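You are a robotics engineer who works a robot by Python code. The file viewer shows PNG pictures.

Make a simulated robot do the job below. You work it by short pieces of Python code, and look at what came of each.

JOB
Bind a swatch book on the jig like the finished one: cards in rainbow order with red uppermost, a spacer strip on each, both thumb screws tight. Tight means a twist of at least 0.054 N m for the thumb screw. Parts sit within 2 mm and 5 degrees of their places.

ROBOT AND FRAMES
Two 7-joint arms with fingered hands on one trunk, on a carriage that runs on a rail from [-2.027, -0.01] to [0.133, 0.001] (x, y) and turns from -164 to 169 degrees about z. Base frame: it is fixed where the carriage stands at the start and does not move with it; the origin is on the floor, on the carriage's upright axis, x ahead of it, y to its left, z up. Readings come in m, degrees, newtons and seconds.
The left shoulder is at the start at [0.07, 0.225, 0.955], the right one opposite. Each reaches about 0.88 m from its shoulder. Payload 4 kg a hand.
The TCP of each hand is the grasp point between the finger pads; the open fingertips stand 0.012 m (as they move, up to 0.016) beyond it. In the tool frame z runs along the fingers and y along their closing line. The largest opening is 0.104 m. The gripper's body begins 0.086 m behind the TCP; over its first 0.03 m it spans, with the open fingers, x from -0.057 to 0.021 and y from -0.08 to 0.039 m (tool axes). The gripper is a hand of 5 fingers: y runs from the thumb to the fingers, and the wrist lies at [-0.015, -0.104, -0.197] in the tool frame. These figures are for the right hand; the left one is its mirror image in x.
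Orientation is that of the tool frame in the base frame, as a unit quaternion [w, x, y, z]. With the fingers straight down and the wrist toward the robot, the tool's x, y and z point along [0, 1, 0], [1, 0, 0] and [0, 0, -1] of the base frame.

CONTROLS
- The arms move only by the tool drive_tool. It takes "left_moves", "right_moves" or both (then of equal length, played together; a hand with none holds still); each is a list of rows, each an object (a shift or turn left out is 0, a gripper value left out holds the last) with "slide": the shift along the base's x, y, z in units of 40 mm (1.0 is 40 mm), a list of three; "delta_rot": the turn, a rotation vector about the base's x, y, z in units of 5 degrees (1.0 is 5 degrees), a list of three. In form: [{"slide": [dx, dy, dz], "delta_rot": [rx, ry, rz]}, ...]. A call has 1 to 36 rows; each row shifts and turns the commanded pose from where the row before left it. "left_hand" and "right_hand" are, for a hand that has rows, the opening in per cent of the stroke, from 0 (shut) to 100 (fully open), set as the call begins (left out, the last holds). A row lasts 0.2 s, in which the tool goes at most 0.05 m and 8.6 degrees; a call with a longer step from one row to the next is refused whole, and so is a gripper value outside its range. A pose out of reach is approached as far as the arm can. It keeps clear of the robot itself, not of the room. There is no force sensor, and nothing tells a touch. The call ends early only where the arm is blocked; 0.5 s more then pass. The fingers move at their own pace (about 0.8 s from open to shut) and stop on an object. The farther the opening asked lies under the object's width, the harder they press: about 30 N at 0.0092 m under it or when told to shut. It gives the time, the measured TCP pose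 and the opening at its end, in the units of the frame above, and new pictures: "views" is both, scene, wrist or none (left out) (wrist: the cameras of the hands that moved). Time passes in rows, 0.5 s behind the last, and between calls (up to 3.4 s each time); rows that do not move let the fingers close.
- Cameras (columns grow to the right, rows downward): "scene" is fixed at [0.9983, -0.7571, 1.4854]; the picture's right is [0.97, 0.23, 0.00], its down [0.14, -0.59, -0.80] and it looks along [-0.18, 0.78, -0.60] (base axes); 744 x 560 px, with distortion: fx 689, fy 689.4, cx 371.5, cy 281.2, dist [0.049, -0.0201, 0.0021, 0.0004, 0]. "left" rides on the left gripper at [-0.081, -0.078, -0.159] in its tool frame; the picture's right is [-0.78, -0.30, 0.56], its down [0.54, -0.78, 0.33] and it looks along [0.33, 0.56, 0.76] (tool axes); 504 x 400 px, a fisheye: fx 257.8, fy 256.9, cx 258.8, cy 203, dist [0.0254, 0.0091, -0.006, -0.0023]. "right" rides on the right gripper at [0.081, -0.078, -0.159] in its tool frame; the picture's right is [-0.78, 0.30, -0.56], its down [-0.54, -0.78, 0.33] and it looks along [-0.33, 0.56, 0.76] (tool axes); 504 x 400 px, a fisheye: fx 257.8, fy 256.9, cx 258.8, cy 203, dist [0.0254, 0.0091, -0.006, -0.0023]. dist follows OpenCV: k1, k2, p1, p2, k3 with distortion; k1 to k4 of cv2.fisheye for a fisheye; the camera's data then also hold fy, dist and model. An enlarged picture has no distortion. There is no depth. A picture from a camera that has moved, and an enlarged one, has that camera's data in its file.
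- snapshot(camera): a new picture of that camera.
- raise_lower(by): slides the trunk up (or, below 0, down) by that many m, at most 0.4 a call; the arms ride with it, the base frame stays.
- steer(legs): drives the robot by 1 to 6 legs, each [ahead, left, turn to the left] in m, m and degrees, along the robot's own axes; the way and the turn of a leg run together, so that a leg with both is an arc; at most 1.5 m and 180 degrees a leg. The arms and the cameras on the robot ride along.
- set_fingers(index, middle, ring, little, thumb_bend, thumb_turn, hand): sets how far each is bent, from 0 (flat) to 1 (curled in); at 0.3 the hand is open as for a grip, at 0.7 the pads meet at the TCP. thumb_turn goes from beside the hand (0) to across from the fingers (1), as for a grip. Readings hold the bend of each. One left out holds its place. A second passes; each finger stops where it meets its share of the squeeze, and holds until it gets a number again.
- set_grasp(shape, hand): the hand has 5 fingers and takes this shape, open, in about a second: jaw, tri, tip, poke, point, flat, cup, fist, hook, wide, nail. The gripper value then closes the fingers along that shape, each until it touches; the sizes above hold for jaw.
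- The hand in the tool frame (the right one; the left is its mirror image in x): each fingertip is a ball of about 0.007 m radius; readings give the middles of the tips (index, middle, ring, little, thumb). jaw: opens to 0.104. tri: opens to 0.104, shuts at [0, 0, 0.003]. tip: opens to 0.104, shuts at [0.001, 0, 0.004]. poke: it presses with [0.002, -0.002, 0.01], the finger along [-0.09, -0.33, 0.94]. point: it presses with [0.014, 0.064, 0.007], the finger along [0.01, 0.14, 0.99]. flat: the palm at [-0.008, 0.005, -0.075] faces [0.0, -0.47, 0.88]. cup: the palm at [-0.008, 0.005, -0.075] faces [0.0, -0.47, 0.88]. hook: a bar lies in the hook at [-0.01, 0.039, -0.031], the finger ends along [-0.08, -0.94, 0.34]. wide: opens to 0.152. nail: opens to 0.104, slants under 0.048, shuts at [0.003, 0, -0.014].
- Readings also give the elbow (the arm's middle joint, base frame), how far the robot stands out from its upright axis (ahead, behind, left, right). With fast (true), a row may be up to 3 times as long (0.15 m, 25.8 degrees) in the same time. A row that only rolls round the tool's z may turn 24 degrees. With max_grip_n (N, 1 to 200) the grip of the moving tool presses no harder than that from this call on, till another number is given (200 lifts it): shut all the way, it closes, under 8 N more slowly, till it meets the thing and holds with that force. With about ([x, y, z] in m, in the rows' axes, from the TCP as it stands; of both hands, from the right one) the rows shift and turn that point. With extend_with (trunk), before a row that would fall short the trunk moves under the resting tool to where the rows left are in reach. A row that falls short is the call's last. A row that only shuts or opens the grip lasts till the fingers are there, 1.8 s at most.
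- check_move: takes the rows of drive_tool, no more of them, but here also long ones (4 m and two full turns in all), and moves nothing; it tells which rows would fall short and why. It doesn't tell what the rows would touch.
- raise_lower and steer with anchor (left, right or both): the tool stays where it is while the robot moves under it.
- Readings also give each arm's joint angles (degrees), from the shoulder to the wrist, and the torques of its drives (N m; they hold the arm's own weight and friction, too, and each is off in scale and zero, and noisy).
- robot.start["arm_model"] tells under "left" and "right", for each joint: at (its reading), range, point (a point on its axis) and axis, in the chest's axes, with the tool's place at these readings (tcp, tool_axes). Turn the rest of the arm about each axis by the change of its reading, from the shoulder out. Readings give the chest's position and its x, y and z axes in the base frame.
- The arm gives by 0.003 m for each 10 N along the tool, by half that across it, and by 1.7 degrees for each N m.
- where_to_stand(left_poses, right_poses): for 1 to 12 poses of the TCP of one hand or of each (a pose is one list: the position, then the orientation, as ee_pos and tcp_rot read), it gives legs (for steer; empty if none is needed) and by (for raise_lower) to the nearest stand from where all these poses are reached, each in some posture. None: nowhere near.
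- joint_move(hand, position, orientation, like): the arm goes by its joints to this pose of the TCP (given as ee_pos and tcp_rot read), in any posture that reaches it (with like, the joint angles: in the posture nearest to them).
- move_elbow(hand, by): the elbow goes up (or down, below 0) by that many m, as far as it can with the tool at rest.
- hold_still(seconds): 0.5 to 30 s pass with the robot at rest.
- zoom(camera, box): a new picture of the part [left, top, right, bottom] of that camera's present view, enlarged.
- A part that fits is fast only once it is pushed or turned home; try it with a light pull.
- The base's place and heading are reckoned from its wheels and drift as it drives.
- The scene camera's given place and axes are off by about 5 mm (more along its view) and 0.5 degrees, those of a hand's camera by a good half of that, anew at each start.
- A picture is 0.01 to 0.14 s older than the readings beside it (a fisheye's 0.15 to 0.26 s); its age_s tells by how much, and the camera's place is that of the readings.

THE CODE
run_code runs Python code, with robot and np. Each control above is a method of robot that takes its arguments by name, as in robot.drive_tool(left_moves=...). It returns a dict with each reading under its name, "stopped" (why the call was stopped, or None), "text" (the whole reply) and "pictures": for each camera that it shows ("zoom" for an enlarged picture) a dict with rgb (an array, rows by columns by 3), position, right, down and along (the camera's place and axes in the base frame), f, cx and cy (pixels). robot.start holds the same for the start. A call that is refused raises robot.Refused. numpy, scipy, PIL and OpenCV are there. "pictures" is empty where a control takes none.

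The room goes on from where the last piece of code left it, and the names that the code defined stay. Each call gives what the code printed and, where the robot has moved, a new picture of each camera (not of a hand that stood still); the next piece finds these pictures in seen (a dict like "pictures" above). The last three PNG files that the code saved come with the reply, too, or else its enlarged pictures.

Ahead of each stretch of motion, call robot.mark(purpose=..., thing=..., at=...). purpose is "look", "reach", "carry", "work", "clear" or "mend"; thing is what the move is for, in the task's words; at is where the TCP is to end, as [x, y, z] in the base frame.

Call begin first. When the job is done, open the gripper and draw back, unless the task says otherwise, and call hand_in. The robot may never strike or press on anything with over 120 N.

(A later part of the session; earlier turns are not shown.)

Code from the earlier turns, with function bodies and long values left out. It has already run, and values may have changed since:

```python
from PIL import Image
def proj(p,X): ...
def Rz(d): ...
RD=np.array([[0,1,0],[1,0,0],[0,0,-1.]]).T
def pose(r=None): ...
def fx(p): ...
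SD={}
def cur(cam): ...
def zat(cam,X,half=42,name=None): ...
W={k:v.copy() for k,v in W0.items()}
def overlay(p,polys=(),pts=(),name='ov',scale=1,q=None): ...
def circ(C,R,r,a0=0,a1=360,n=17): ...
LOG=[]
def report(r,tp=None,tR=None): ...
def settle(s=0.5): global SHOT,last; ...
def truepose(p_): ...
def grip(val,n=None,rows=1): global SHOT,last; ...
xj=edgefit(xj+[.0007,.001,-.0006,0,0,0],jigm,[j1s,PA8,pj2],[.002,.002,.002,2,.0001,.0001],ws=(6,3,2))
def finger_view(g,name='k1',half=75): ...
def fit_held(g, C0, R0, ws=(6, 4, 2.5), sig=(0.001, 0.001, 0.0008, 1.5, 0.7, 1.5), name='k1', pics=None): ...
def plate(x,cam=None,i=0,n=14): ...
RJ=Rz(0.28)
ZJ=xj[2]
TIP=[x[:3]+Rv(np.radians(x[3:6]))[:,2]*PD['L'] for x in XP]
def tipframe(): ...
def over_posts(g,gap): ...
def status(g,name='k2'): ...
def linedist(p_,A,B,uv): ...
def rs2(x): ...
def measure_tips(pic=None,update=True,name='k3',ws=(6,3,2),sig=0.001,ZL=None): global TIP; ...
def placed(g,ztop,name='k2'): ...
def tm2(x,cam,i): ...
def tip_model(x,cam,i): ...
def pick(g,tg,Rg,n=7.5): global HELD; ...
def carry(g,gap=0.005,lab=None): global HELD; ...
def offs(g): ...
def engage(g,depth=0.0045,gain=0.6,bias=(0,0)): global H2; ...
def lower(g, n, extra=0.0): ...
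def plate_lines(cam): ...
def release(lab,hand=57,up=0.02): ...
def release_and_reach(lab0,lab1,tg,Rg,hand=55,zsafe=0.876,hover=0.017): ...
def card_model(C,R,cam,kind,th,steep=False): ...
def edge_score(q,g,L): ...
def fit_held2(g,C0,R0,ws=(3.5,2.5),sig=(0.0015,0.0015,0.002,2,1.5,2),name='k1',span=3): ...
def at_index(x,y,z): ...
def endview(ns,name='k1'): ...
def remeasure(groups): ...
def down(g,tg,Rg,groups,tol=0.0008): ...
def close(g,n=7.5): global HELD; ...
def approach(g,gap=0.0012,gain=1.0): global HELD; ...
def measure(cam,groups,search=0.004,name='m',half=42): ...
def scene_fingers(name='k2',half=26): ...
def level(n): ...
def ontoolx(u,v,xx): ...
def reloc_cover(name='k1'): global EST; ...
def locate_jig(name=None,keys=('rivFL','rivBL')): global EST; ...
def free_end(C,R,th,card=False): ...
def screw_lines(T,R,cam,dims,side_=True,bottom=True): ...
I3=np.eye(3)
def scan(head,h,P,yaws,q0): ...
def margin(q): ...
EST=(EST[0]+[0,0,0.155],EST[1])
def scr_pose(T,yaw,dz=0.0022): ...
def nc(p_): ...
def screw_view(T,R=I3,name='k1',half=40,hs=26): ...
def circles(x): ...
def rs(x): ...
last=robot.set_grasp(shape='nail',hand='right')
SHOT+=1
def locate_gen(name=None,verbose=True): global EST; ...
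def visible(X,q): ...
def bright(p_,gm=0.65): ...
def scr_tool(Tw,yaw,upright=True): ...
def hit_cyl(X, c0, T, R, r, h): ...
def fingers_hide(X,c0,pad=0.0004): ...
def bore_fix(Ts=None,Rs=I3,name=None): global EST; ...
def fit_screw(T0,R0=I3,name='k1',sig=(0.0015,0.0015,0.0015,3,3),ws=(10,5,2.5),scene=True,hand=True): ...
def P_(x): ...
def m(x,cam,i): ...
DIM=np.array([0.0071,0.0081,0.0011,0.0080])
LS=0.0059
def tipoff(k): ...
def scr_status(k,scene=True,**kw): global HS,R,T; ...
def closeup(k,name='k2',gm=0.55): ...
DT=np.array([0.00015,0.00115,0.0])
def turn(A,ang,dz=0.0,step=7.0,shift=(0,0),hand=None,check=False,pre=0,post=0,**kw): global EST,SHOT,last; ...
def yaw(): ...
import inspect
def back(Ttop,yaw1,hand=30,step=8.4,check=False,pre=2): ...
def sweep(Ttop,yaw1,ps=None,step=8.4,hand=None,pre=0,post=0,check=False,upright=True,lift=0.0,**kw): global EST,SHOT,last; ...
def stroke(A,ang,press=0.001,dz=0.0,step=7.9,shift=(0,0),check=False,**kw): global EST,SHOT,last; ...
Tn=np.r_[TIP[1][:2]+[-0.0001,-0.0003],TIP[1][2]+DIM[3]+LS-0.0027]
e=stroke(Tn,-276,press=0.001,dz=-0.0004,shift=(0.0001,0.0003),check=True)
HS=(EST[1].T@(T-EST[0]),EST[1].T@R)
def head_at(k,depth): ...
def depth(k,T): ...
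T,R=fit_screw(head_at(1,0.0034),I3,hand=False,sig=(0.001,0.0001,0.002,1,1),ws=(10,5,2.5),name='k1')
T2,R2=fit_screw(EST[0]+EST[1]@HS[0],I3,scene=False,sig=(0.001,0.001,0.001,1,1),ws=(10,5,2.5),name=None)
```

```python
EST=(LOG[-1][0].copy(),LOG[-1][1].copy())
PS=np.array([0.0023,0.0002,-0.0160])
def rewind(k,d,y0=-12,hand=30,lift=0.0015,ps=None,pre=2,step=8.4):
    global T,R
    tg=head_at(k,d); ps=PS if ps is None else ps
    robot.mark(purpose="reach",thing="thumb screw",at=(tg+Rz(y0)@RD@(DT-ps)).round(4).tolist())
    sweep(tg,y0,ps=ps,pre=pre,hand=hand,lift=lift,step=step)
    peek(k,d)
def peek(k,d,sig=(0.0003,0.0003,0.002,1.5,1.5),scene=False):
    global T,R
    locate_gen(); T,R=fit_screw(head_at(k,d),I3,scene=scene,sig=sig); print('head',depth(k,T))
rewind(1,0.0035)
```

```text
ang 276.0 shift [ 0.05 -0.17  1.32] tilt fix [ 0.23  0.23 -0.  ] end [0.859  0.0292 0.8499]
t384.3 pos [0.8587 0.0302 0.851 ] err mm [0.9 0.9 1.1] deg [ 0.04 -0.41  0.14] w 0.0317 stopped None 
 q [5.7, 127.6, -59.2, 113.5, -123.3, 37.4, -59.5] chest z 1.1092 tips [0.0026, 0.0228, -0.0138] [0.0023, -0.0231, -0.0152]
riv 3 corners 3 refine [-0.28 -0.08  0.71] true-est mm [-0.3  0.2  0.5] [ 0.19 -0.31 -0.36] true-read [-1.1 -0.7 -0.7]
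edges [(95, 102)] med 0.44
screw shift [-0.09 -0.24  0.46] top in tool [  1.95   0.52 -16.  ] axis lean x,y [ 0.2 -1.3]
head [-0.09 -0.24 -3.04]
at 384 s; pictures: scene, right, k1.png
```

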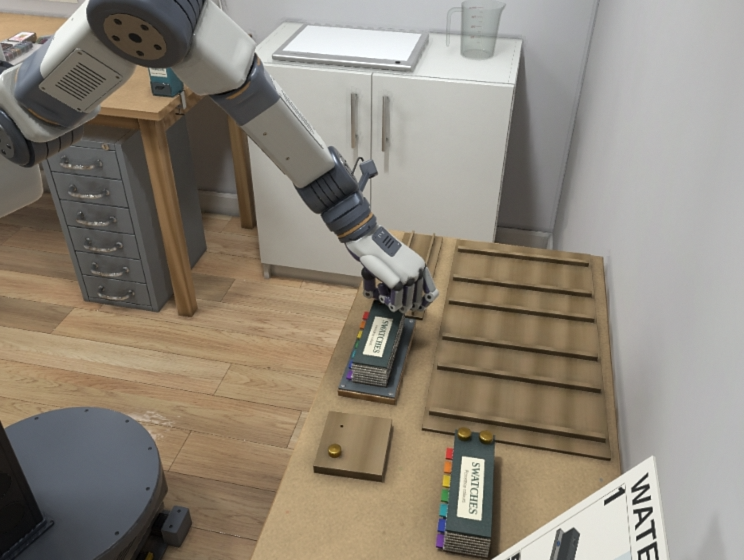

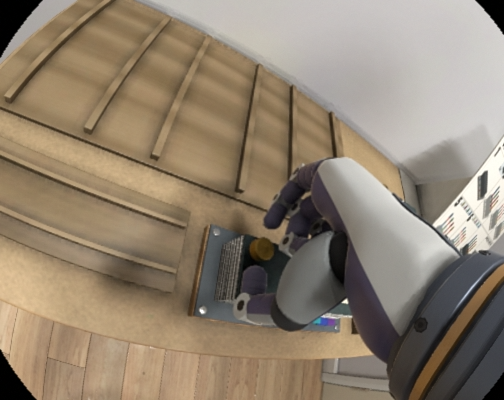

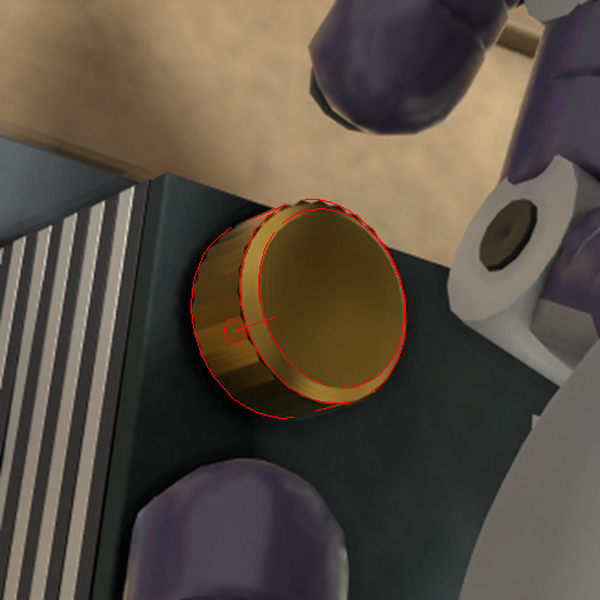

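```python
PITCH=0.0007
def screw_stroke(k,ang=-276,n=5,press=0.0008,step=7.9):
    A=0.5*(T[:2]+ (EST[0]+EST[1]@np.r_[0.0024,0.0001,-0.016])[:2])
    sh=TIP[k][:2]+[-0.0001,-0.0002]-A
    p1=np.r_[A,0]+Rz(ang)@(EST[0]+EST[1]@DT-np.r_[A,0])
    robot.mark(purpose="work",thing="thumb screw",at=p1.round(4).tolist())
    grip(0,n)
    stroke(A,ang,press=press,dz=PITCH*ang/360,shift=sh,step=step)
    print('tips',last['right_fingertips'][0],last['right_fingertips'][4],'tq',last['right_joint torques'])
def scene_head(k,d,name='k2'):
    T_,R_=fit_screw(head_at(k,d),I3,hand=False,sig=(0.001,0.0001,0.002,1,1),name=name); print('scene head',depth(k,T_)); return T_
screw_stroke(1)
scene_head(1,0.0042)
rewind(1,0.0036)
```

```text
t386.1 pos [0.8586 0.03   0.8511] err mm [1.  0.5 0.8] deg [-0.15 -0.1   0.43] w 0.0107 stopped None 
 q [5.7, 127.6, -59.2, 113.4, -123.2, 37.4, -59.5] chest z 1.1092 tips [0.0024, 0.0122, -0.013] [0.0032, -0.0153, -0.0151]
t393.9 pos [0.861  0.031  0.8514] err mm [0.7 0.6 2.4] deg [ 0.26 -0.13  0.06] w 0.0108 stopped None 
 q [11.5, 123.6, -76.1, 92.2, 27.4, 32.5, 73.4] chest z 1.1109 tips [0.0024, 0.0122, -0.013] [0.0016, -0.0158, -0.0152]
tips [0.0024, 0.0122, -0.013] [0.0016, -0.0158, -0.0152] tq [1.92, 22.68, 2.21, -2.91, 0.59, 0.48, 0.13]
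edges [(52, 102)] med 0.65
screw shift [ 0.57 -0.   -0.07] top in tool [  1.6    0.71 -16.1 ] axis lean x,y [0.4 0.5]
scene head [ 0.57 -0.   -4.27]
ang 276.4 shift [0.25 0.26 0.77] tilt fix [-0.32 -0.15 -0.  ] end [0.859  0.0292 0.8498]
t402.2 pos [0.8575 0.0286 0.851 ] err mm [-0.3 -0.7  1.2] deg [-0.18 -0.14  0.07] w 0.0327 stopped None 
 q [5.8, 127.3, -59.2, 113.2, -122.7, 37.8, -60.2] chest z 1.1119 tips [0.0019, 0.023, -0.014] [0.0019, -0.0239, -0.0151]
riv 3 corners 3 refine [-0.11  0.16 -0.  ] true-est mm [ 0.4 -0.4  1.3] [-0.14  0.09 -0.07] true-read [0.7 0.3 0.1]
edges [(94, 102)] med 0.47
screw shift [-0.03 -0.21 -0.08] top in tool [  2.35  -0.28 -14.62] axis lean x,y [ 0.1 -1.4]
head [-0.03 -0.21 -3.68]
at 402 s; pictures: scene, k2.png, k1.png
```

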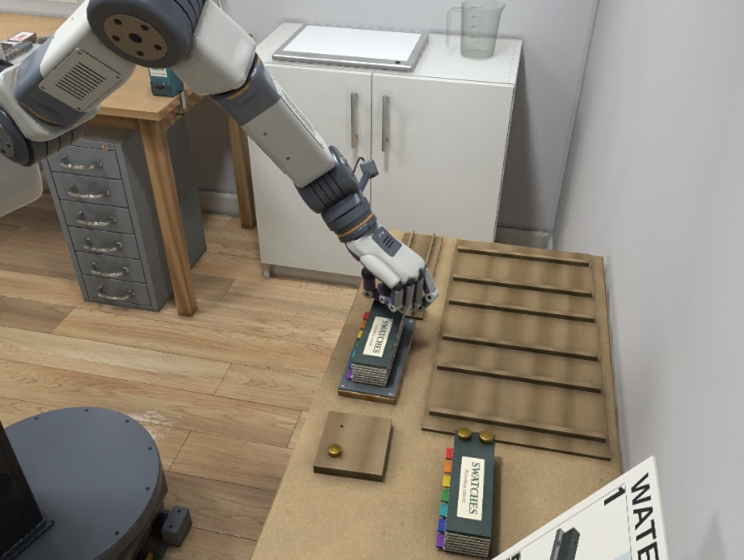

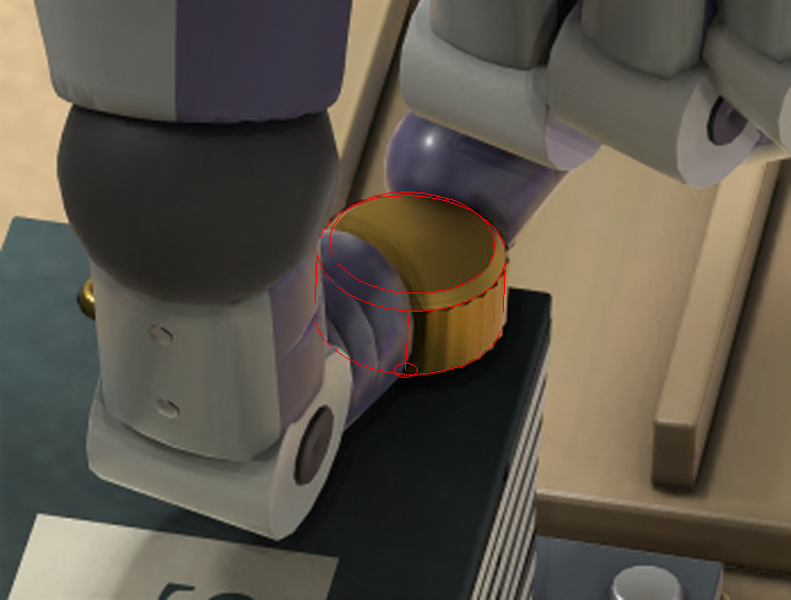

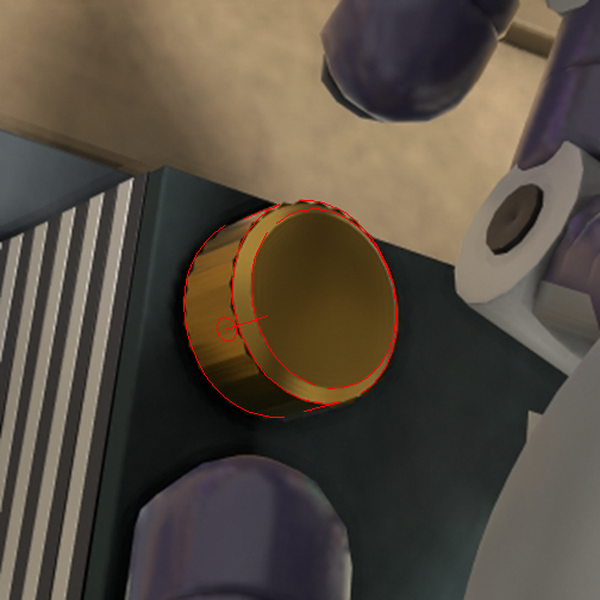

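```python
PITCH=0.0008
def regrip(n=5,ps=None,tol=0.0005,wait=4):
    global EST,last,SHOT
    ps=PS if ps is None else ps
    d=T-(EST[0]+EST[1]@ps)
    if np.abs(d).max()<tol: grip(0,n); return
    print('regrip shift',(d*1e3).round(2))
    z=dict(slide=[0,0,0],delta_rot=[0,0,0])
    last=robot.drive_tool(right_moves=[dict(slide=(d/0.04).tolist(),delta_rot=[0,0,0])]+[z]*wait,right_hand=0.0,max_grip_n=n); SHOT+=1
    EST=(EST[0]+d,EST[1]); report(last,*EST)
def screw_stroke(k,ang=-276,n=5,press=0.0008,step=7.9,ps=None,ctr=(-0.0001,-0.0002)):
    A=T[:2].copy(); sh=TIP[k][:2]+ctr-A
    p1=np.r_[A,0]+Rz(ang)@(EST[0]+EST[1]@DT-np.r_[A,0])
    robot.mark(purpose="work",thing="thumb screw",at=p1.round(4).tolist())
    regrip(n,ps)
    if not 0.007<last['right_width']<0.0145: print('GRIP ODD'); return False
    stroke(A,ang,press=press,dz=PITCH*ang/360,shift=sh,step=step)
    print('tips',last['right_fingertips'][0],last['right_fingertips'][4],'tq',last['right_joint torques'])
    return True
if screw_stroke(1):
    scene_head(1,0.0048)
    rewind(1,0.0043)
```

```text
regrip shift [-0.46  0.15 -1.38]
t403.7 pos [0.8587 0.03   0.8498] err mm [0.9 0.9 0.1] deg [-0.04 -0.24  0.05] w 0.0117 stopped None 
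 q [5.7, 127.1, -59.0, 113.2, -122.7, 38.1, -60.1] chest z 1.1119 tips [0.003, 0.013, -0.013] [0.0026, -0.015, -0.0145]
t411.5 pos [0.8597 0.0314 0.8489] err mm [-0.9  1.   0.6] deg [ 0.47  0.19 -0.23] w 0.0122 stopped None 
 q [11.7, 123.9, -75.7, 92.2, 25.9, 32.4, 74.8] chest z 1.1072 tips [0.0031, 0.0114, -0.0137] [0.0035, -0.0159, -0.0148]
tips [0.0031, 0.0114, -0.0137] [0.0035, -0.0159, -0.0148] tq [1.19, 23.1, 2.09, -3.3, 0.59, 0.45, 0.22]
edges [(57, 102)] med 0.67
screw shift [ 0.79  0.   -0.2 ] top in tool [  1.52   0.67 -16.09] axis lean x,y [ 0.3 -0.3]
scene head [ 0.79  0.   -5.  ]
ang 276.1 shift [0.1  0.2  0.79] tilt fix [ 0.11  0.13 -0.  ] end [0.859  0.0292 0.8491]
t419.7 pos [0.8593 0.0296 0.8493] err mm [1.4 0.3 0.2] deg [0.   0.   0.07] w 0.032 stopped None 
 q [5.1, 128.2, -58.9, 113.3, -121.5, 36.8, -60.7] chest z 1.1057 tips [0.0018, 0.0232, -0.0142] [0.0025, -0.0228, -0.0152]
riv 3 corners 3 refine [-0.38 -0.1   0.49] true-est mm [-0.8  0.6  0.9] [-0.02  0.16 -2.18] true-read [-2.2  0.3  0.7]
edges [(96, 102)] med 0.52
screw shift [ 0.23 -0.15  0.54] top in tool [  1.76   1.23 -15.63] axis lean x,y [ 0.4 -1.3]
head [ 0.23 -0.15 -3.76]
at 420 s; pictures: scene, k2.png, k1.png
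```

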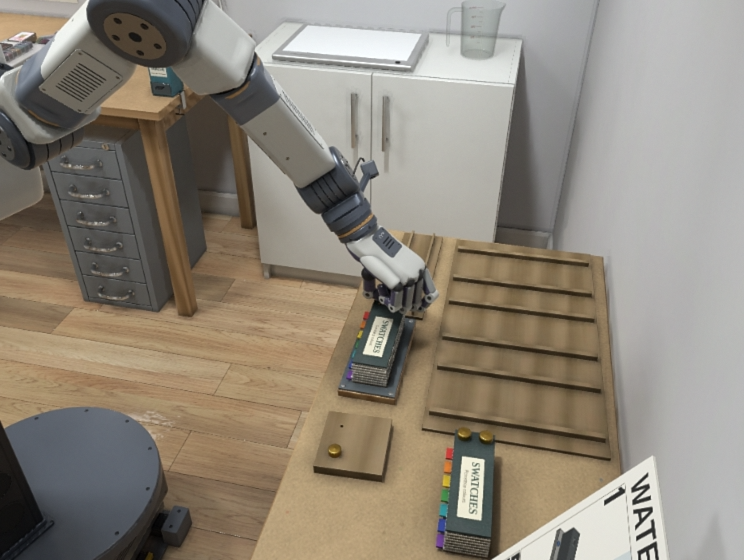

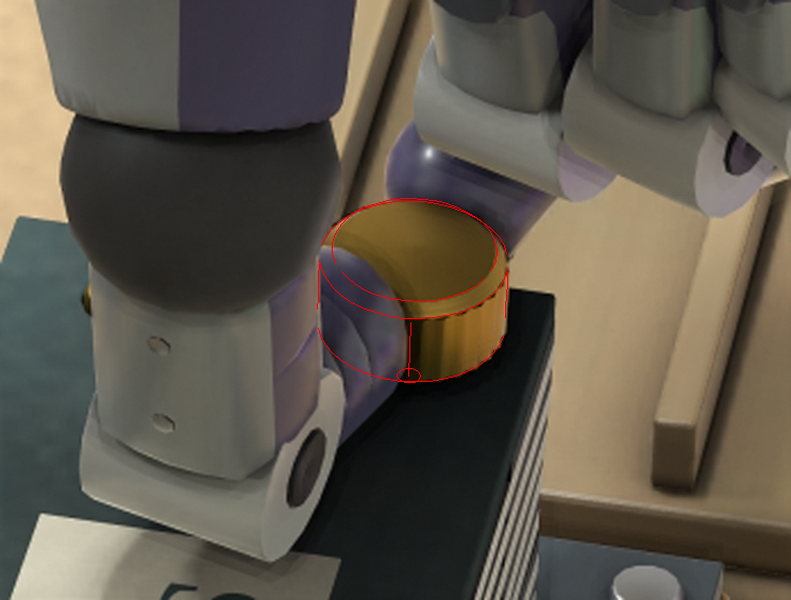

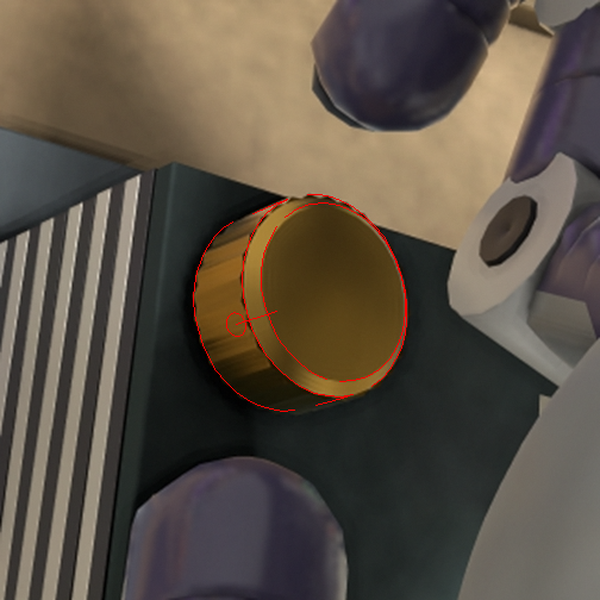

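```python
EST=(LOG[-1][0].copy(),LOG[-1][1].copy())
SHOT+=1
locate_gen('k1')
print(pose()[1].round(4), EST[1].round(4))
p=zat('scene',np.r_[xj[:2],ZJ]+[0,-0.06,0.01],60); 
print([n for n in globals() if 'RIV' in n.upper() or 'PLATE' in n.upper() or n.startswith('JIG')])
Image.fromarray(p['rgb']).save('k2.png')
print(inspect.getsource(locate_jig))
```

```text
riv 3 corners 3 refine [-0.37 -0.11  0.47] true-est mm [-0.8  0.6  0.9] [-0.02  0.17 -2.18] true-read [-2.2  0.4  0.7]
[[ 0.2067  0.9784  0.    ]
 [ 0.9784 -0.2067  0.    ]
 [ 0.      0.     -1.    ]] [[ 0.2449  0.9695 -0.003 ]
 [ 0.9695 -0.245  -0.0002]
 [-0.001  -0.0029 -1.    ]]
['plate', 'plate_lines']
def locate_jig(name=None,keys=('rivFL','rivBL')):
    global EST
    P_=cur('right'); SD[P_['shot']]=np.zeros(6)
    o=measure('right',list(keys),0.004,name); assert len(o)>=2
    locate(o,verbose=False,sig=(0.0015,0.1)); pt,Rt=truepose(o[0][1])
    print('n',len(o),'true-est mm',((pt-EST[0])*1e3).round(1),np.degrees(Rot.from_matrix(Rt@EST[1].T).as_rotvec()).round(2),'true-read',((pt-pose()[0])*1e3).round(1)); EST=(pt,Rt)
at 420 s; pictures: k1.png, k2.png
```

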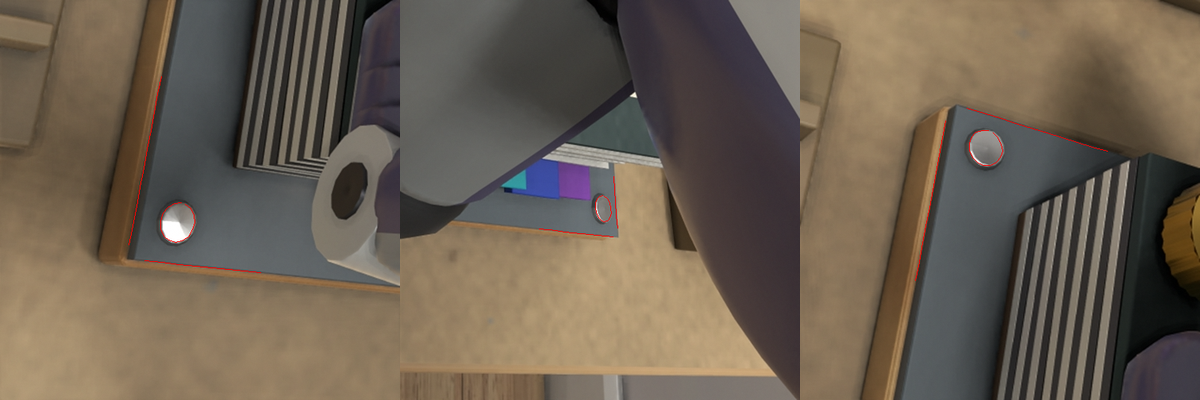

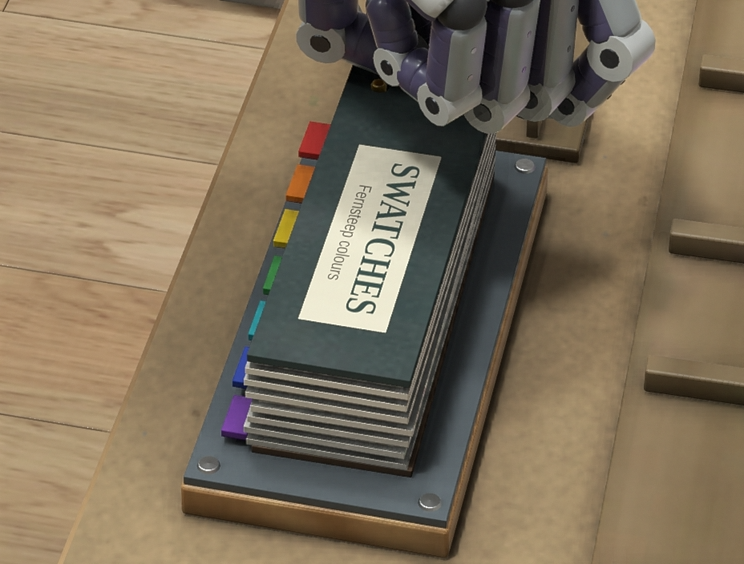

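```python
print([k for k in W]); print({k:W[k] for k in W if k.startswith('riv')}); print(xj)
L=[circ(W[k],I3,0.003) for k in W if k.startswith('riv')]
overlay(p,L,name='k2')
print(last['robot x, y, heading'])
```

```text
['rivL', 'rivR', 'blk-+', 'blk++', 'blk+-', 'blk--', 'scr1', 'scr2', 'tipLean', 'tipStand', 'baseStand', 'orangeL', 'orangeR', 'cyanL', 'cyanR', 'frontL', 'frontR', 'violetL', 'violetR', 'backL', 'backR', 'yellowL', 'yellowR', 'greenL', 'greenR', 'redL', 'redR', 'blueL', 'blueR', 'sp7L', 'sp7R', 'sp6L', 'sp6R', 'sp5L', 'sp5R', 'sp4L', 'sp4R', 'sp3L', 'sp3R', 'sp2L', 'sp2R', 'sp1L', 'sp1R', 'rivFL', 'rivFR', 'pkA-1-1', 'pkA-1+1', 'pkA+1-1', 'pkA+1+1', 'pkB-1-1', 'pkB-1+1', 'pkB+1-1', 'pkB+1+1', 'rivBL', 'rivBR']
{'rivL': array([ 0.8093, -0.1075,  0.8138]), 'rivR': array([ 0.8752, -0.107 ,  0.8138]), 'rivFL': array([0.8122, 0.049 , 0.8163]), 'rivFR': array([0.8782, 0.0493, 0.8163]), 'rivBL': array([ 0.813 , -0.107 ,  0.8163]), 'rivBR': array([ 0.879 , -0.1067,  0.8163])}
[0.8453 0.0312 0.8153 0.3557 0.0145 0.0259]
[0.1272, 0.0006, 70.6]
at 420 s; pictures: k2.png
```

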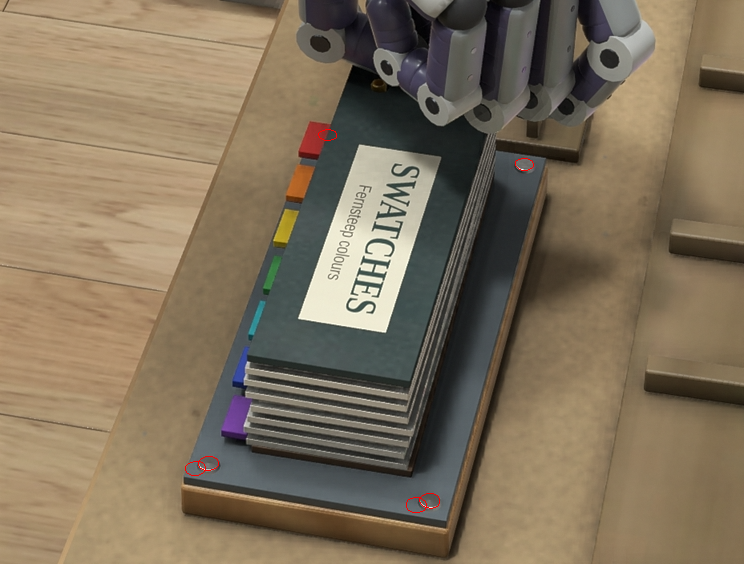

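```python
P_=cur('right'); print(SD[P_['shot']], P_['shot'])
keys=['rivFL','rivFR','rivBL','rivBR']
q=fx(P_); print([proj(q,W[k])[0].round(1) for k in keys])
sd=SD.pop(P_['shot']); q0=fx(P_); print([proj(q0,W[k])[0].round(1) for k in keys]); print(truepose(P_)); SD[P_['shot']]=sd
print(truepose(P_)); print(pose())
print({k:np.round(v,4) for k,v in list(SD.items())[-8:]})
Image.fromarray(P_['rgb']).resize((1008,800),Image.LANCZOS).save('k1.png')
```

```text
[-0.0002 -0.0042  0.0013 -0.0206  0.0143  0.0297] ('right', 298)
[array([205.2, 310.2]), array([216.9, 231.7]), array([338.1, 322.6]), array([338.7, 266.1])]
[array([205.1, 308.2]), array([219.6, 230.6]), array([338. , 326.6]), array([340.2, 270.1])]
(array([0.8563, 0.0311, 0.8495]), array([[ 0.207 ,  0.9783, -0.0043],
       [ 0.9783, -0.2071,  0.0006],
       [-0.0004, -0.0044, -1.    ]]))
(array([0.8571, 0.03  , 0.85  ]), array([[ 0.2449,  0.9695, -0.003 ],
       [ 0.9695, -0.245 , -0.0002],
       [-0.001 , -0.0029, -1.    ]]))
(array([0.8593, 0.0296, 0.8493]), array([[ 0.2067,  0.9784,  0.    ],
       [ 0.9784, -0.2067,  0.    ],
       [ 0.    ,  0.    , -1.    ]]))
{('right', 285): array([ 0.0002,  0.0018,  0.0011, -0.0008,  0.0001,  0.0002]), ('right', 287): array([ 0.0017,  0.001 ,  0.0009,  0.0002,  0.0002, -0.0016]), ('right', 288): array([ 0.0015,  0.0008,  0.001 , -0.0004,  0.0003, -0.001 ]), ('right', 290): array([ 0.0008,  0.0025,  0.0008, -0.0018,  0.0006,  0.0015]), ('right', 291): array([ 0.001 ,  0.0009,  0.0016, -0.0044,  0.0036,  0.0094]), ('right', 294): array([ 0.0022, -0.0002,  0.0034, -0.0031,  0.0015,  0.003 ]), ('right', 297): array([-0.0002, -0.0042,  0.0013, -0.0205,  0.0143,  0.0298]), ('right', 298): array([-0.0002, -0.0042,  0.0013, -0.0206,  0.0143,  0.0297])}
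at 420 s; pictures: k1.png
```

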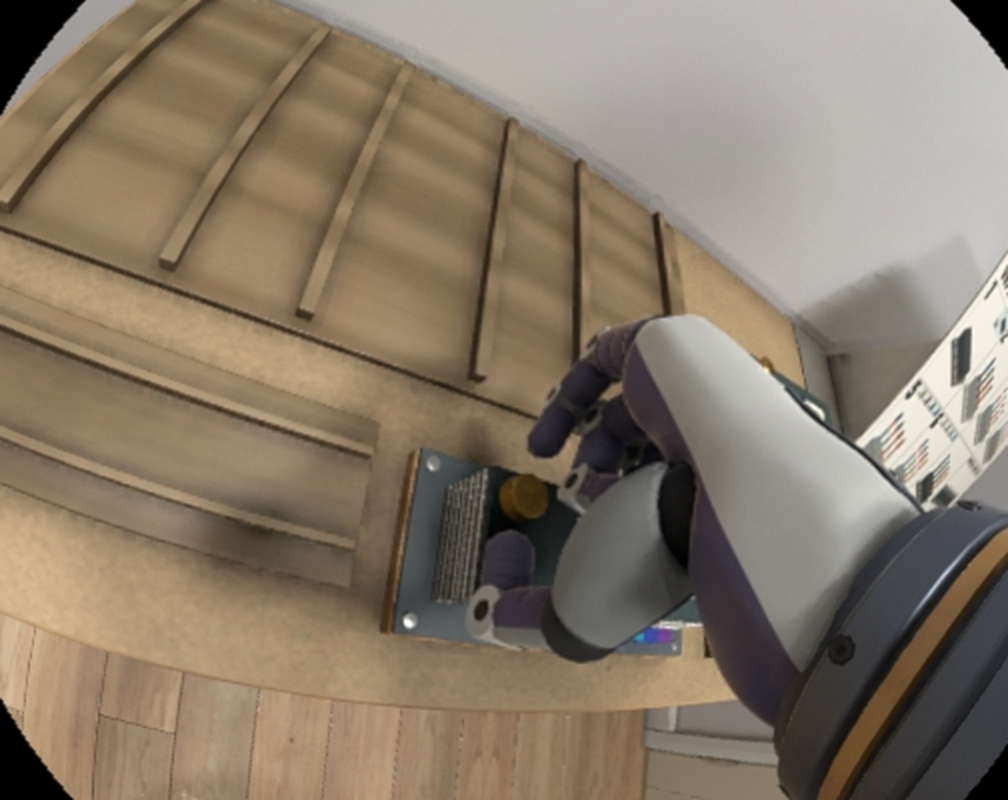

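```python
EST=(LOG[-1][0].copy(),LOG[-1][1].copy())
settle()
peek(1,0.0043)
def rewind(k,d,y0=-12,hand=30,lift=0.0015,ps=None,pre=2,step=8.4):
    global T,R
    tg=head_at(k,d); ps=PS if ps is None else ps
    robot.mark(purpose="reach",thing="thumb screw",at=(tg+Rz(y0)@RD@(DT-ps)).round(4).tolist())
    sweep(tg,y0,ps=ps,pre=pre,hand=hand,lift=lift,step=step)
    settle(); peek(k,d)
```

```text
riv 3 corners 3 refine [-0.15  0.07  0.45] true-est mm [-0.4  0.2  0.5] [0.01 0.24 0.15] true-read [-1.9 -0.3  0.1]
edges [(97, 102)] med 0.56
screw shift [ 0.3  -0.13  0.39] top in tool [  2.12   0.84 -15.84] axis lean x,y [ 0.5 -1.4]
head [ 0.3  -0.13 -3.91]
at 420 s; pictures: scene, k1.png
```

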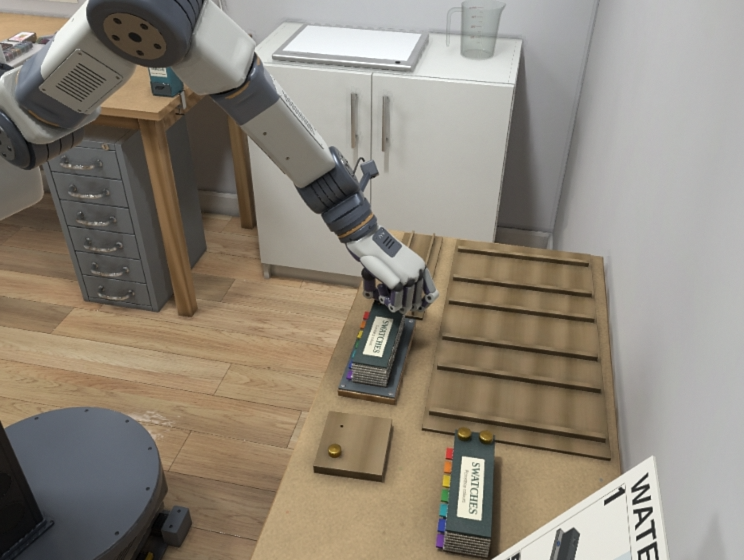

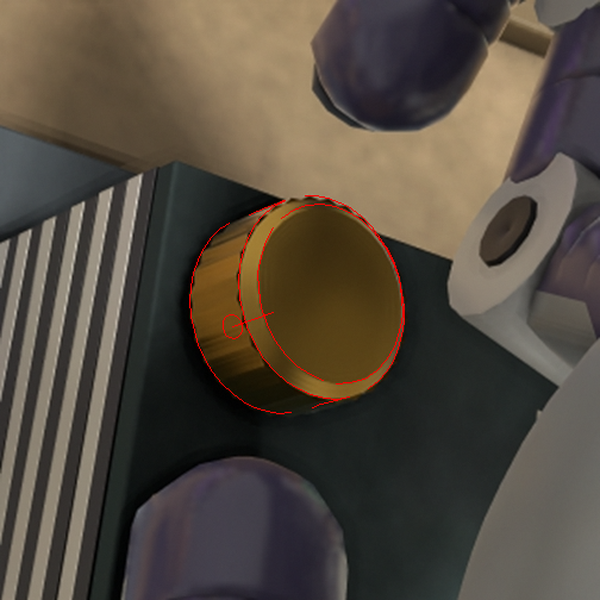

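```python
def peek(k,d,sig=(0.001,0.001,0.00003,1.5,1.5),scene=False):
    global T,R
    locate_gen(); T,R=fit_screw(head_at(k,d),I3,scene=scene,sig=sig); print('head',depth(k,T))
peek(1,0.0045)
PS=np.array([0.0023,0.0002,-0.0156])
if screw_stroke(1,ctr=(-0.0005,0.0),press=0.0006):
    scene_head(1,0.0054)
    rewind(1,0.0051,lift=0.002)
```

```text
riv 3 corners 3 refine [-0.16  0.05  0.46] true-est mm [-0. -0. -0.] [-0.01  0.   -0.  ] true-read [-1.9 -0.3  0.1]
edges [(91, 102)] med 0.48
screw shift [ 0.51 -0.51 -0.  ] top in tool [  1.8    1.12 -15.26] axis lean x,y [ 0.4 -1.3]
head [ 0.51 -0.51 -4.5 ]
regrip shift [ 0.8  -0.68 -0.34]
t421.7 pos [0.8593 0.0286 0.8505] err mm [ 1.  -0.2  1.2] deg [ 0.07 -0.34 -0.17] w 0.0115 stopped None 
 q [5.1, 128.2, -59.0, 113.1, -121.4, 36.7, -60.8] chest z 1.1057 tips [0.0032, 0.0116, -0.0139] [0.0036, -0.0153, -0.0151]
t429.4 pos [0.8597 0.0322 0.8488] err mm [-0.4  1.7  0.7] deg [ 0.38  0.06 -0.57] w 0.0102 stopped None 
 q [12.1, 124.1, -75.7, 92.3, 24.8, 32.4, 75.9] chest z 1.1057 tips [0.0036, 0.0124, -0.0132] [0.0035, -0.0149, -0.0155]
tips [0.0036, 0.0124, -0.0132] [0.0035, -0.0149, -0.0155] tq [1.12, 22.08, 3.07, -2.0, 0.54, 0.48, 0.25]
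edges [(50, 102)] med 0.48
screw shift [-0.54  0.    0.43] top in tool [  2.34   0.18 -16.35] axis lean x,y [-0.8  0.4]
scene head [-0.54  0.   -4.97]
ang 275.9 shift [ 0.5  -0.    0.61] tilt fix [ 0.25 -0.03 -0.  ] end [0.859  0.0292 0.8487]
t437.7 pos [0.8601 0.0285 0.8488] err mm [ 2.2 -0.8  0.1] deg [-0.21 -0.47  0.07] w 0.0314 stopped None 
 q [6.4, 127.6, -59.3, 113.5, -122.9, 38.2, -60.1] chest z 1.1055 tips [0.0021, 0.0219, -0.0139] [0.0019, -0.0241, -0.015]
riv 3 corners 3 refine [-0.05  0.09  0.37] true-est mm [ 0.4 -0.1  0.3] [-0.08 -0.42 -0.07] true-read [-1.7  0.5  0.1]
edges [(93, 102)] med 0.5
screw shift [-0.07 -0.51 -0.  ] top in tool [  1.81  -0.1  -15.29] axis lean x,y [-0.1 -1.1]
head [-0.07 -0.51 -5.1 ]
at 438 s; pictures: scene, k2.png, k1.png
```

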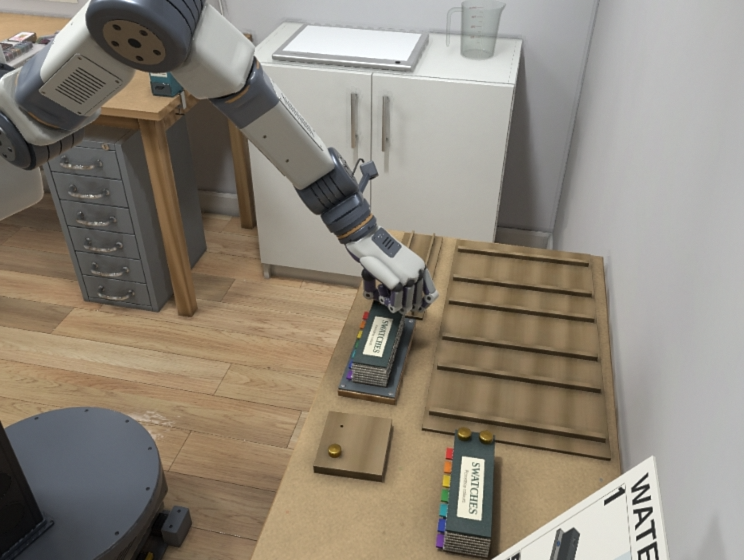

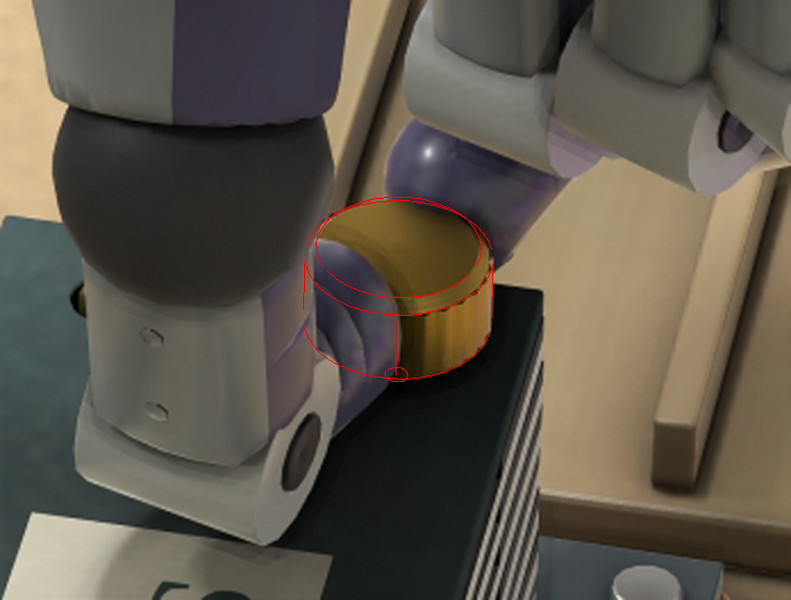

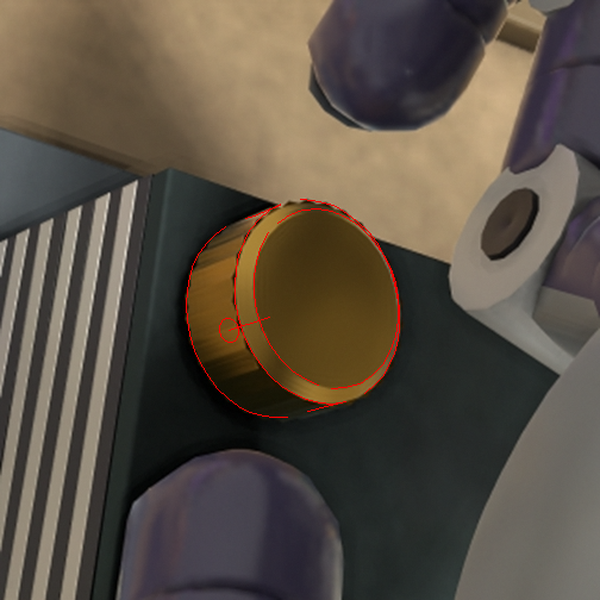

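```python
if screw_stroke(1,ctr=(-0.0003,-0.0002),press=0.0006):
    settle()
    scene_head(1,0.0057)
    T,R=fit_screw(EST[0]+EST[1]@PS,I3,scene=False,sig=(0.001,0.001,0.001,1,1),name='k1')
```

```text
t439.9 pos [0.86   0.0287 0.8489] err mm [ 1.7 -0.5 -0.1] deg [ 0.01 -0.23 -0.11] w 0.0104 stopped None 
 q [6.4, 127.5, -59.2, 113.5, -122.9, 38.3, -60.0] chest z 1.1055 tips [0.0037, 0.0123, -0.013] [0.0026, -0.0145, -0.0151]
t447.7 pos [0.8617 0.0324 0.8491] err mm [1.7 1.4 1.3] deg [ 0.05  0.05 -0.46] w 0.0068 stopped None 
 q [12.1, 123.9, -75.8, 92.2, 25.9, 32.3, 74.7] chest z 1.1062 tips [0.0035, 0.0081, -0.0145] [0.0024, -0.0137, -0.0155]
tips [0.0035, 0.0081, -0.0145] [0.0024, -0.0137, -0.0155] tq [1.21, 20.99, 3.16, -2.55, 0.38, 0.71, 0.41]
edges [(20, 102)] med 0.69
screw shift [ 0.02 -0.   -0.98] top in tool [  1.57   0.18 -14.92] axis lean x,y [-0.  0.]
scene head [ 0.02 -0.   -6.68]
edges [(15, 102)] med 0.85
screw shift [ 0.1  -0.97 -0.01] top in tool [  1.9   -0.69 -15.6 ] axis lean x,y [-0.3  0. ]
at 450 s; pictures: scene, right, k2.png, k1.png
```

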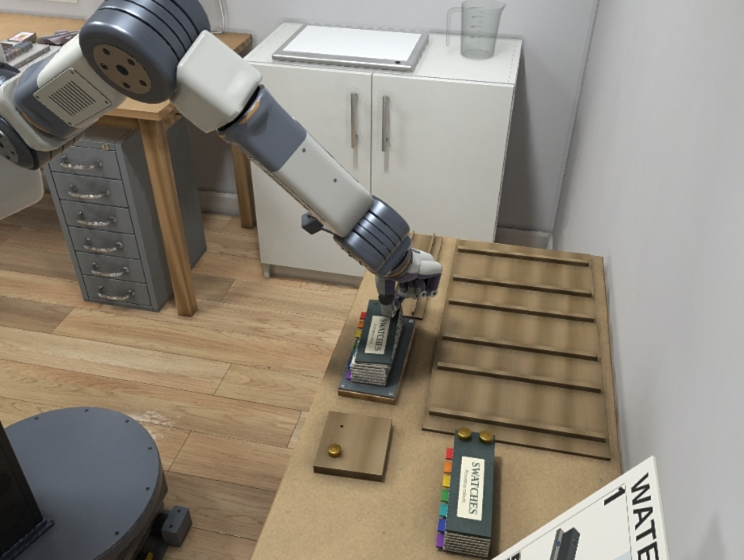

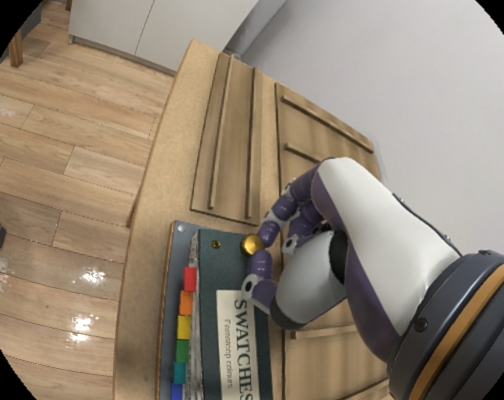

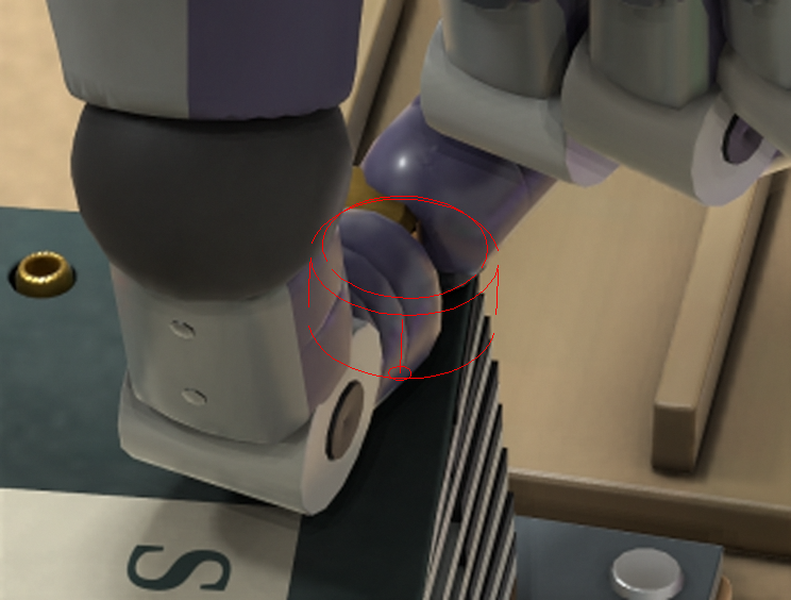

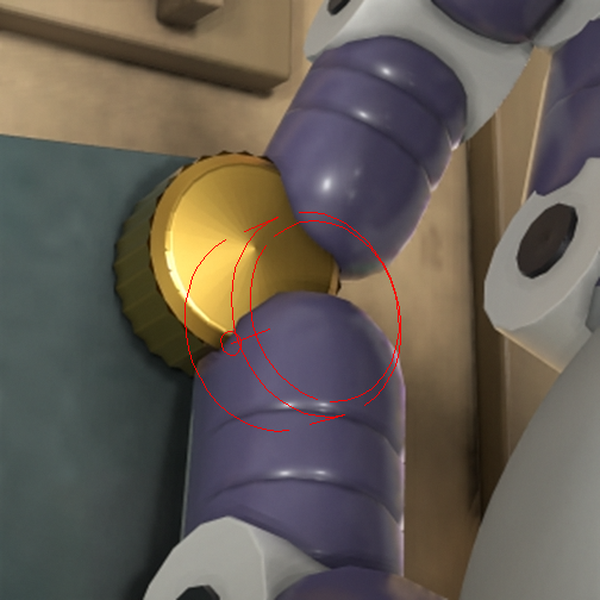

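```python
p=zat('scene',np.r_[xj[:2],ZJ]+[0,-0.05,0.02],62); bright(p,0.7).save('k1.png')
p=zat('right',np.r_[xj[:2],ZJ]+[-0.005,-0.01,0.03],80); bright(p,0.7).save('k2.png')
print(last['text'])
```

```text
clock: 448.4
left_ee_pos: [0.0075, 0.4997, 1.2149]
left_tcp_rot: [0.0, 0.168, 0.986, 0.0]
left_width: 0.1035
left_shape: jaw
left_bend: [0.3, 0.3, 0.3, 0.3, 0.3, 0.97]
left_fingertips: [[-0.0061, 0.0572, 0.0035], [0.0111, 0.059, 0.0036], [0.0281, 0.0597, -0.0003], [0.0427, 0.0578, -0.019], [-0.0002, -0.0597, 0.0019]]
left_joint angles: [1.9, 128.9, 35.2, 111.5, 117.3, -73.5, 40.5]
left_joint torques: [5.09, 5.77, 4.01, -3.8, -0.28, 0.53, 0.0]
left_elbow: [-0.2997, 0.2347, 1.3304]
right_ee_pos: [0.8613, 0.0323, 0.8491]
right_tcp_rot: [-0.001, 0.161, 0.987, 0.003]
right_width: 0.0055
right_shape: nail
right_bend: [0.76, 0.97, 0.99, 1.0, 0.5, 1.0]
right_fingertips: [[0.0042, 0.0071, -0.0143], [-0.0089, -0.0028, -0.0539], [-0.025, -0.0067, -0.0611], [-0.0357, -0.0066, -0.067], [0.0025, -0.0124, -0.016]]
right_joint angles: [12.1, 123.9, -75.8, 92.3, 25.9, 32.3, 74.7]
right_joint torques: [0.98, 20.69, 2.33, -1.82, 0.32, 0.73, 0.27]
right_elbow: [0.6269, -0.1356, 1.2796]
trunk travel left (down, up): [-0.6, 0.34]
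robot x, y, heading: [0.1272, 0.0006, 70.6]
stands out: [0.506, 0.922, 2.278, 0.749]
chest position: [0.1277, 0.001, 1.1062]
chest axes: [[0.3333, 0.9428, -0.0001], [-0.9428, 0.3333, 0.0002], [0.0002, 0.0001, 1.0]]
at 450 s; pictures: k1.png, k2.png
```

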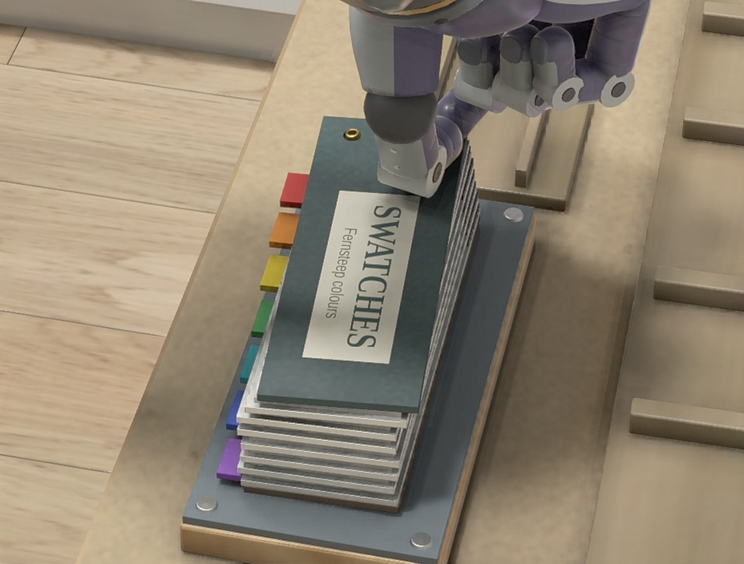

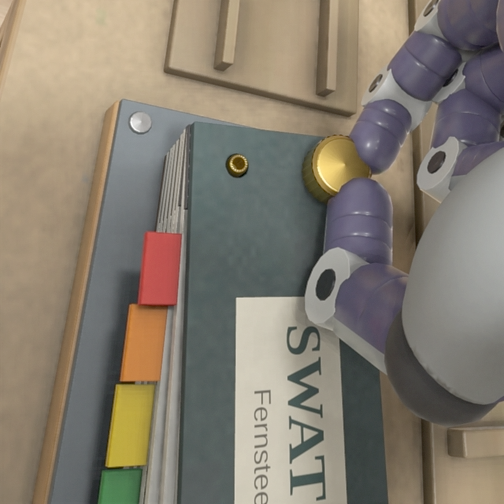

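```python
robot.mark(purpose="mend",thing="thumb screw",at=[0.8613,0.0323,0.8491])
grip(34)
settle()
p=zat('scene',np.r_[xj[:2],ZJ]+[0,-0.05,0.02],62); bright(p,0.7).save('k1.png')
p=zat('right',np.r_[xj[:2],ZJ]+[-0.005,-0.01,0.03],80); bright(p,0.7).save('k2.png')
```

```text
t451.2 pos [0.8611 0.032  0.8485] err mm [1.1 1.  0.7] deg [-0.05  0.19 -0.46] w 0.0363 stopped None 
 q [12.1, 123.9, -75.9, 92.4, 25.9, 32.3, 74.7] chest z 1.1062 tips [0.0011, 0.0245, -0.0132] [0.0019, -0.0256, -0.0149]
at 452 s; pictures: scene, right, k1.png, k2.png
```

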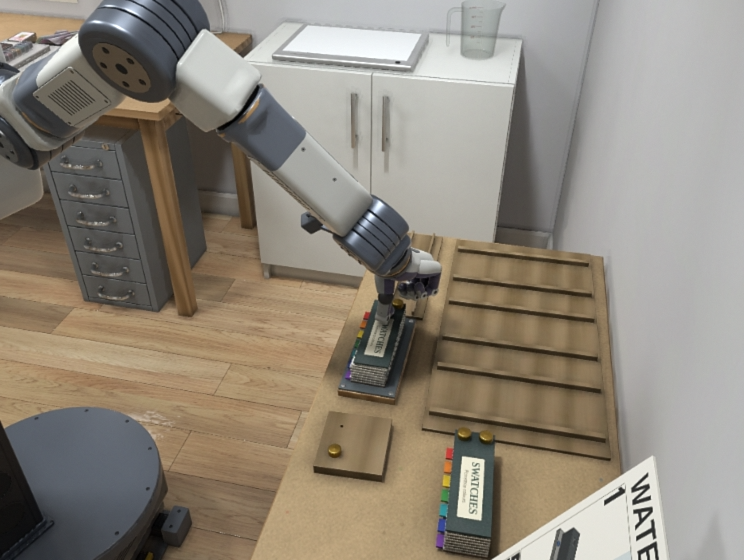

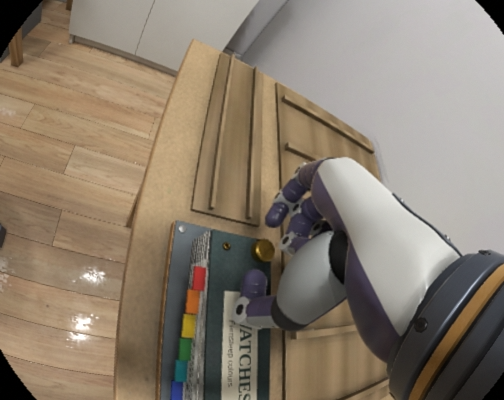

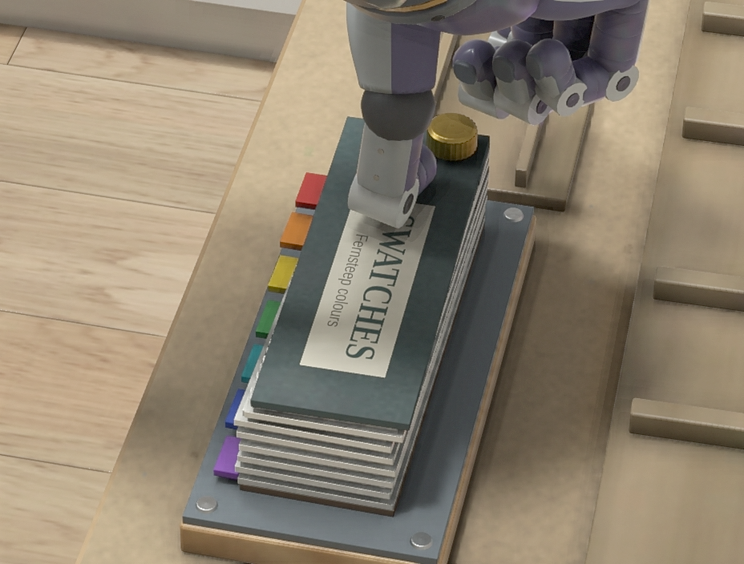

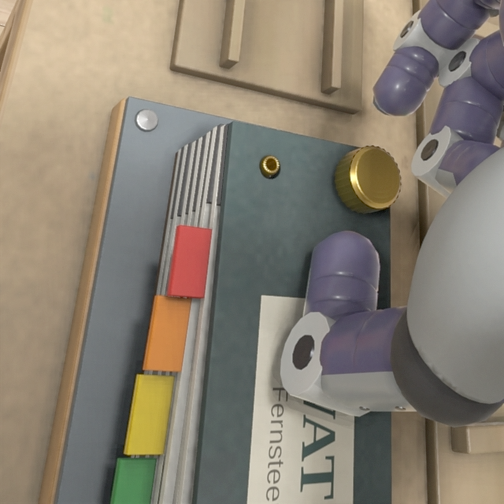

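```python
EST=(LOG[-1][0].copy(),LOG[-1][1].copy())
locate_gen(); bore_fix(head_at(1,0.0057),I3)
T,R=fit_screw(head_at(1,0.0057),I3,sig=(0.001,0.001,0.001,2,2),name='k1'); print(depth(1,T))
placed('front',level(14)+0.003,name='k2')
p=zat('scene',np.r_[xj[:2],ZJ]+[0,-0.13,0.018],26); 
L=[np.array([xj[:3]+RJ@[sx*0.024,-0.13,z] for z in(0,0.0394)]) for sx in(-1,1)]+[np.array([xj[:3]+RJ@[sx*0.024,-0.13,z] for sx in(-1,1)]) for z in(0,0.0394)]
overlay(p,L,name='k3')
```

```text
riv 1 corners 1 refine [-0.19 -0.2   0.78] true-est mm [ 0.5  0.2 -0.3] [-0.18  0.14 -0.31] true-read [-0.7 -0.8 -1.1]
bore fix mm [ 0.44 -0.36  0.23] 1
edges [(95, 102), (73, 102)] med 0.9
screw shift [ 0.51 -0.1   0.02] top in tool [  1.01  -0.36 -16.46] axis lean x,y [1.3 1.3]
[ 0.51 -0.1  -5.68]
edges [(24, 45), (24, 34)] med 0.78
placed front shift mm [ 1.43 -0.67 -0.04] yaw -0.11 centre shift [ 1.31 -0.67]
at 452 s; pictures: k1.png, k2.png, k3.png
```

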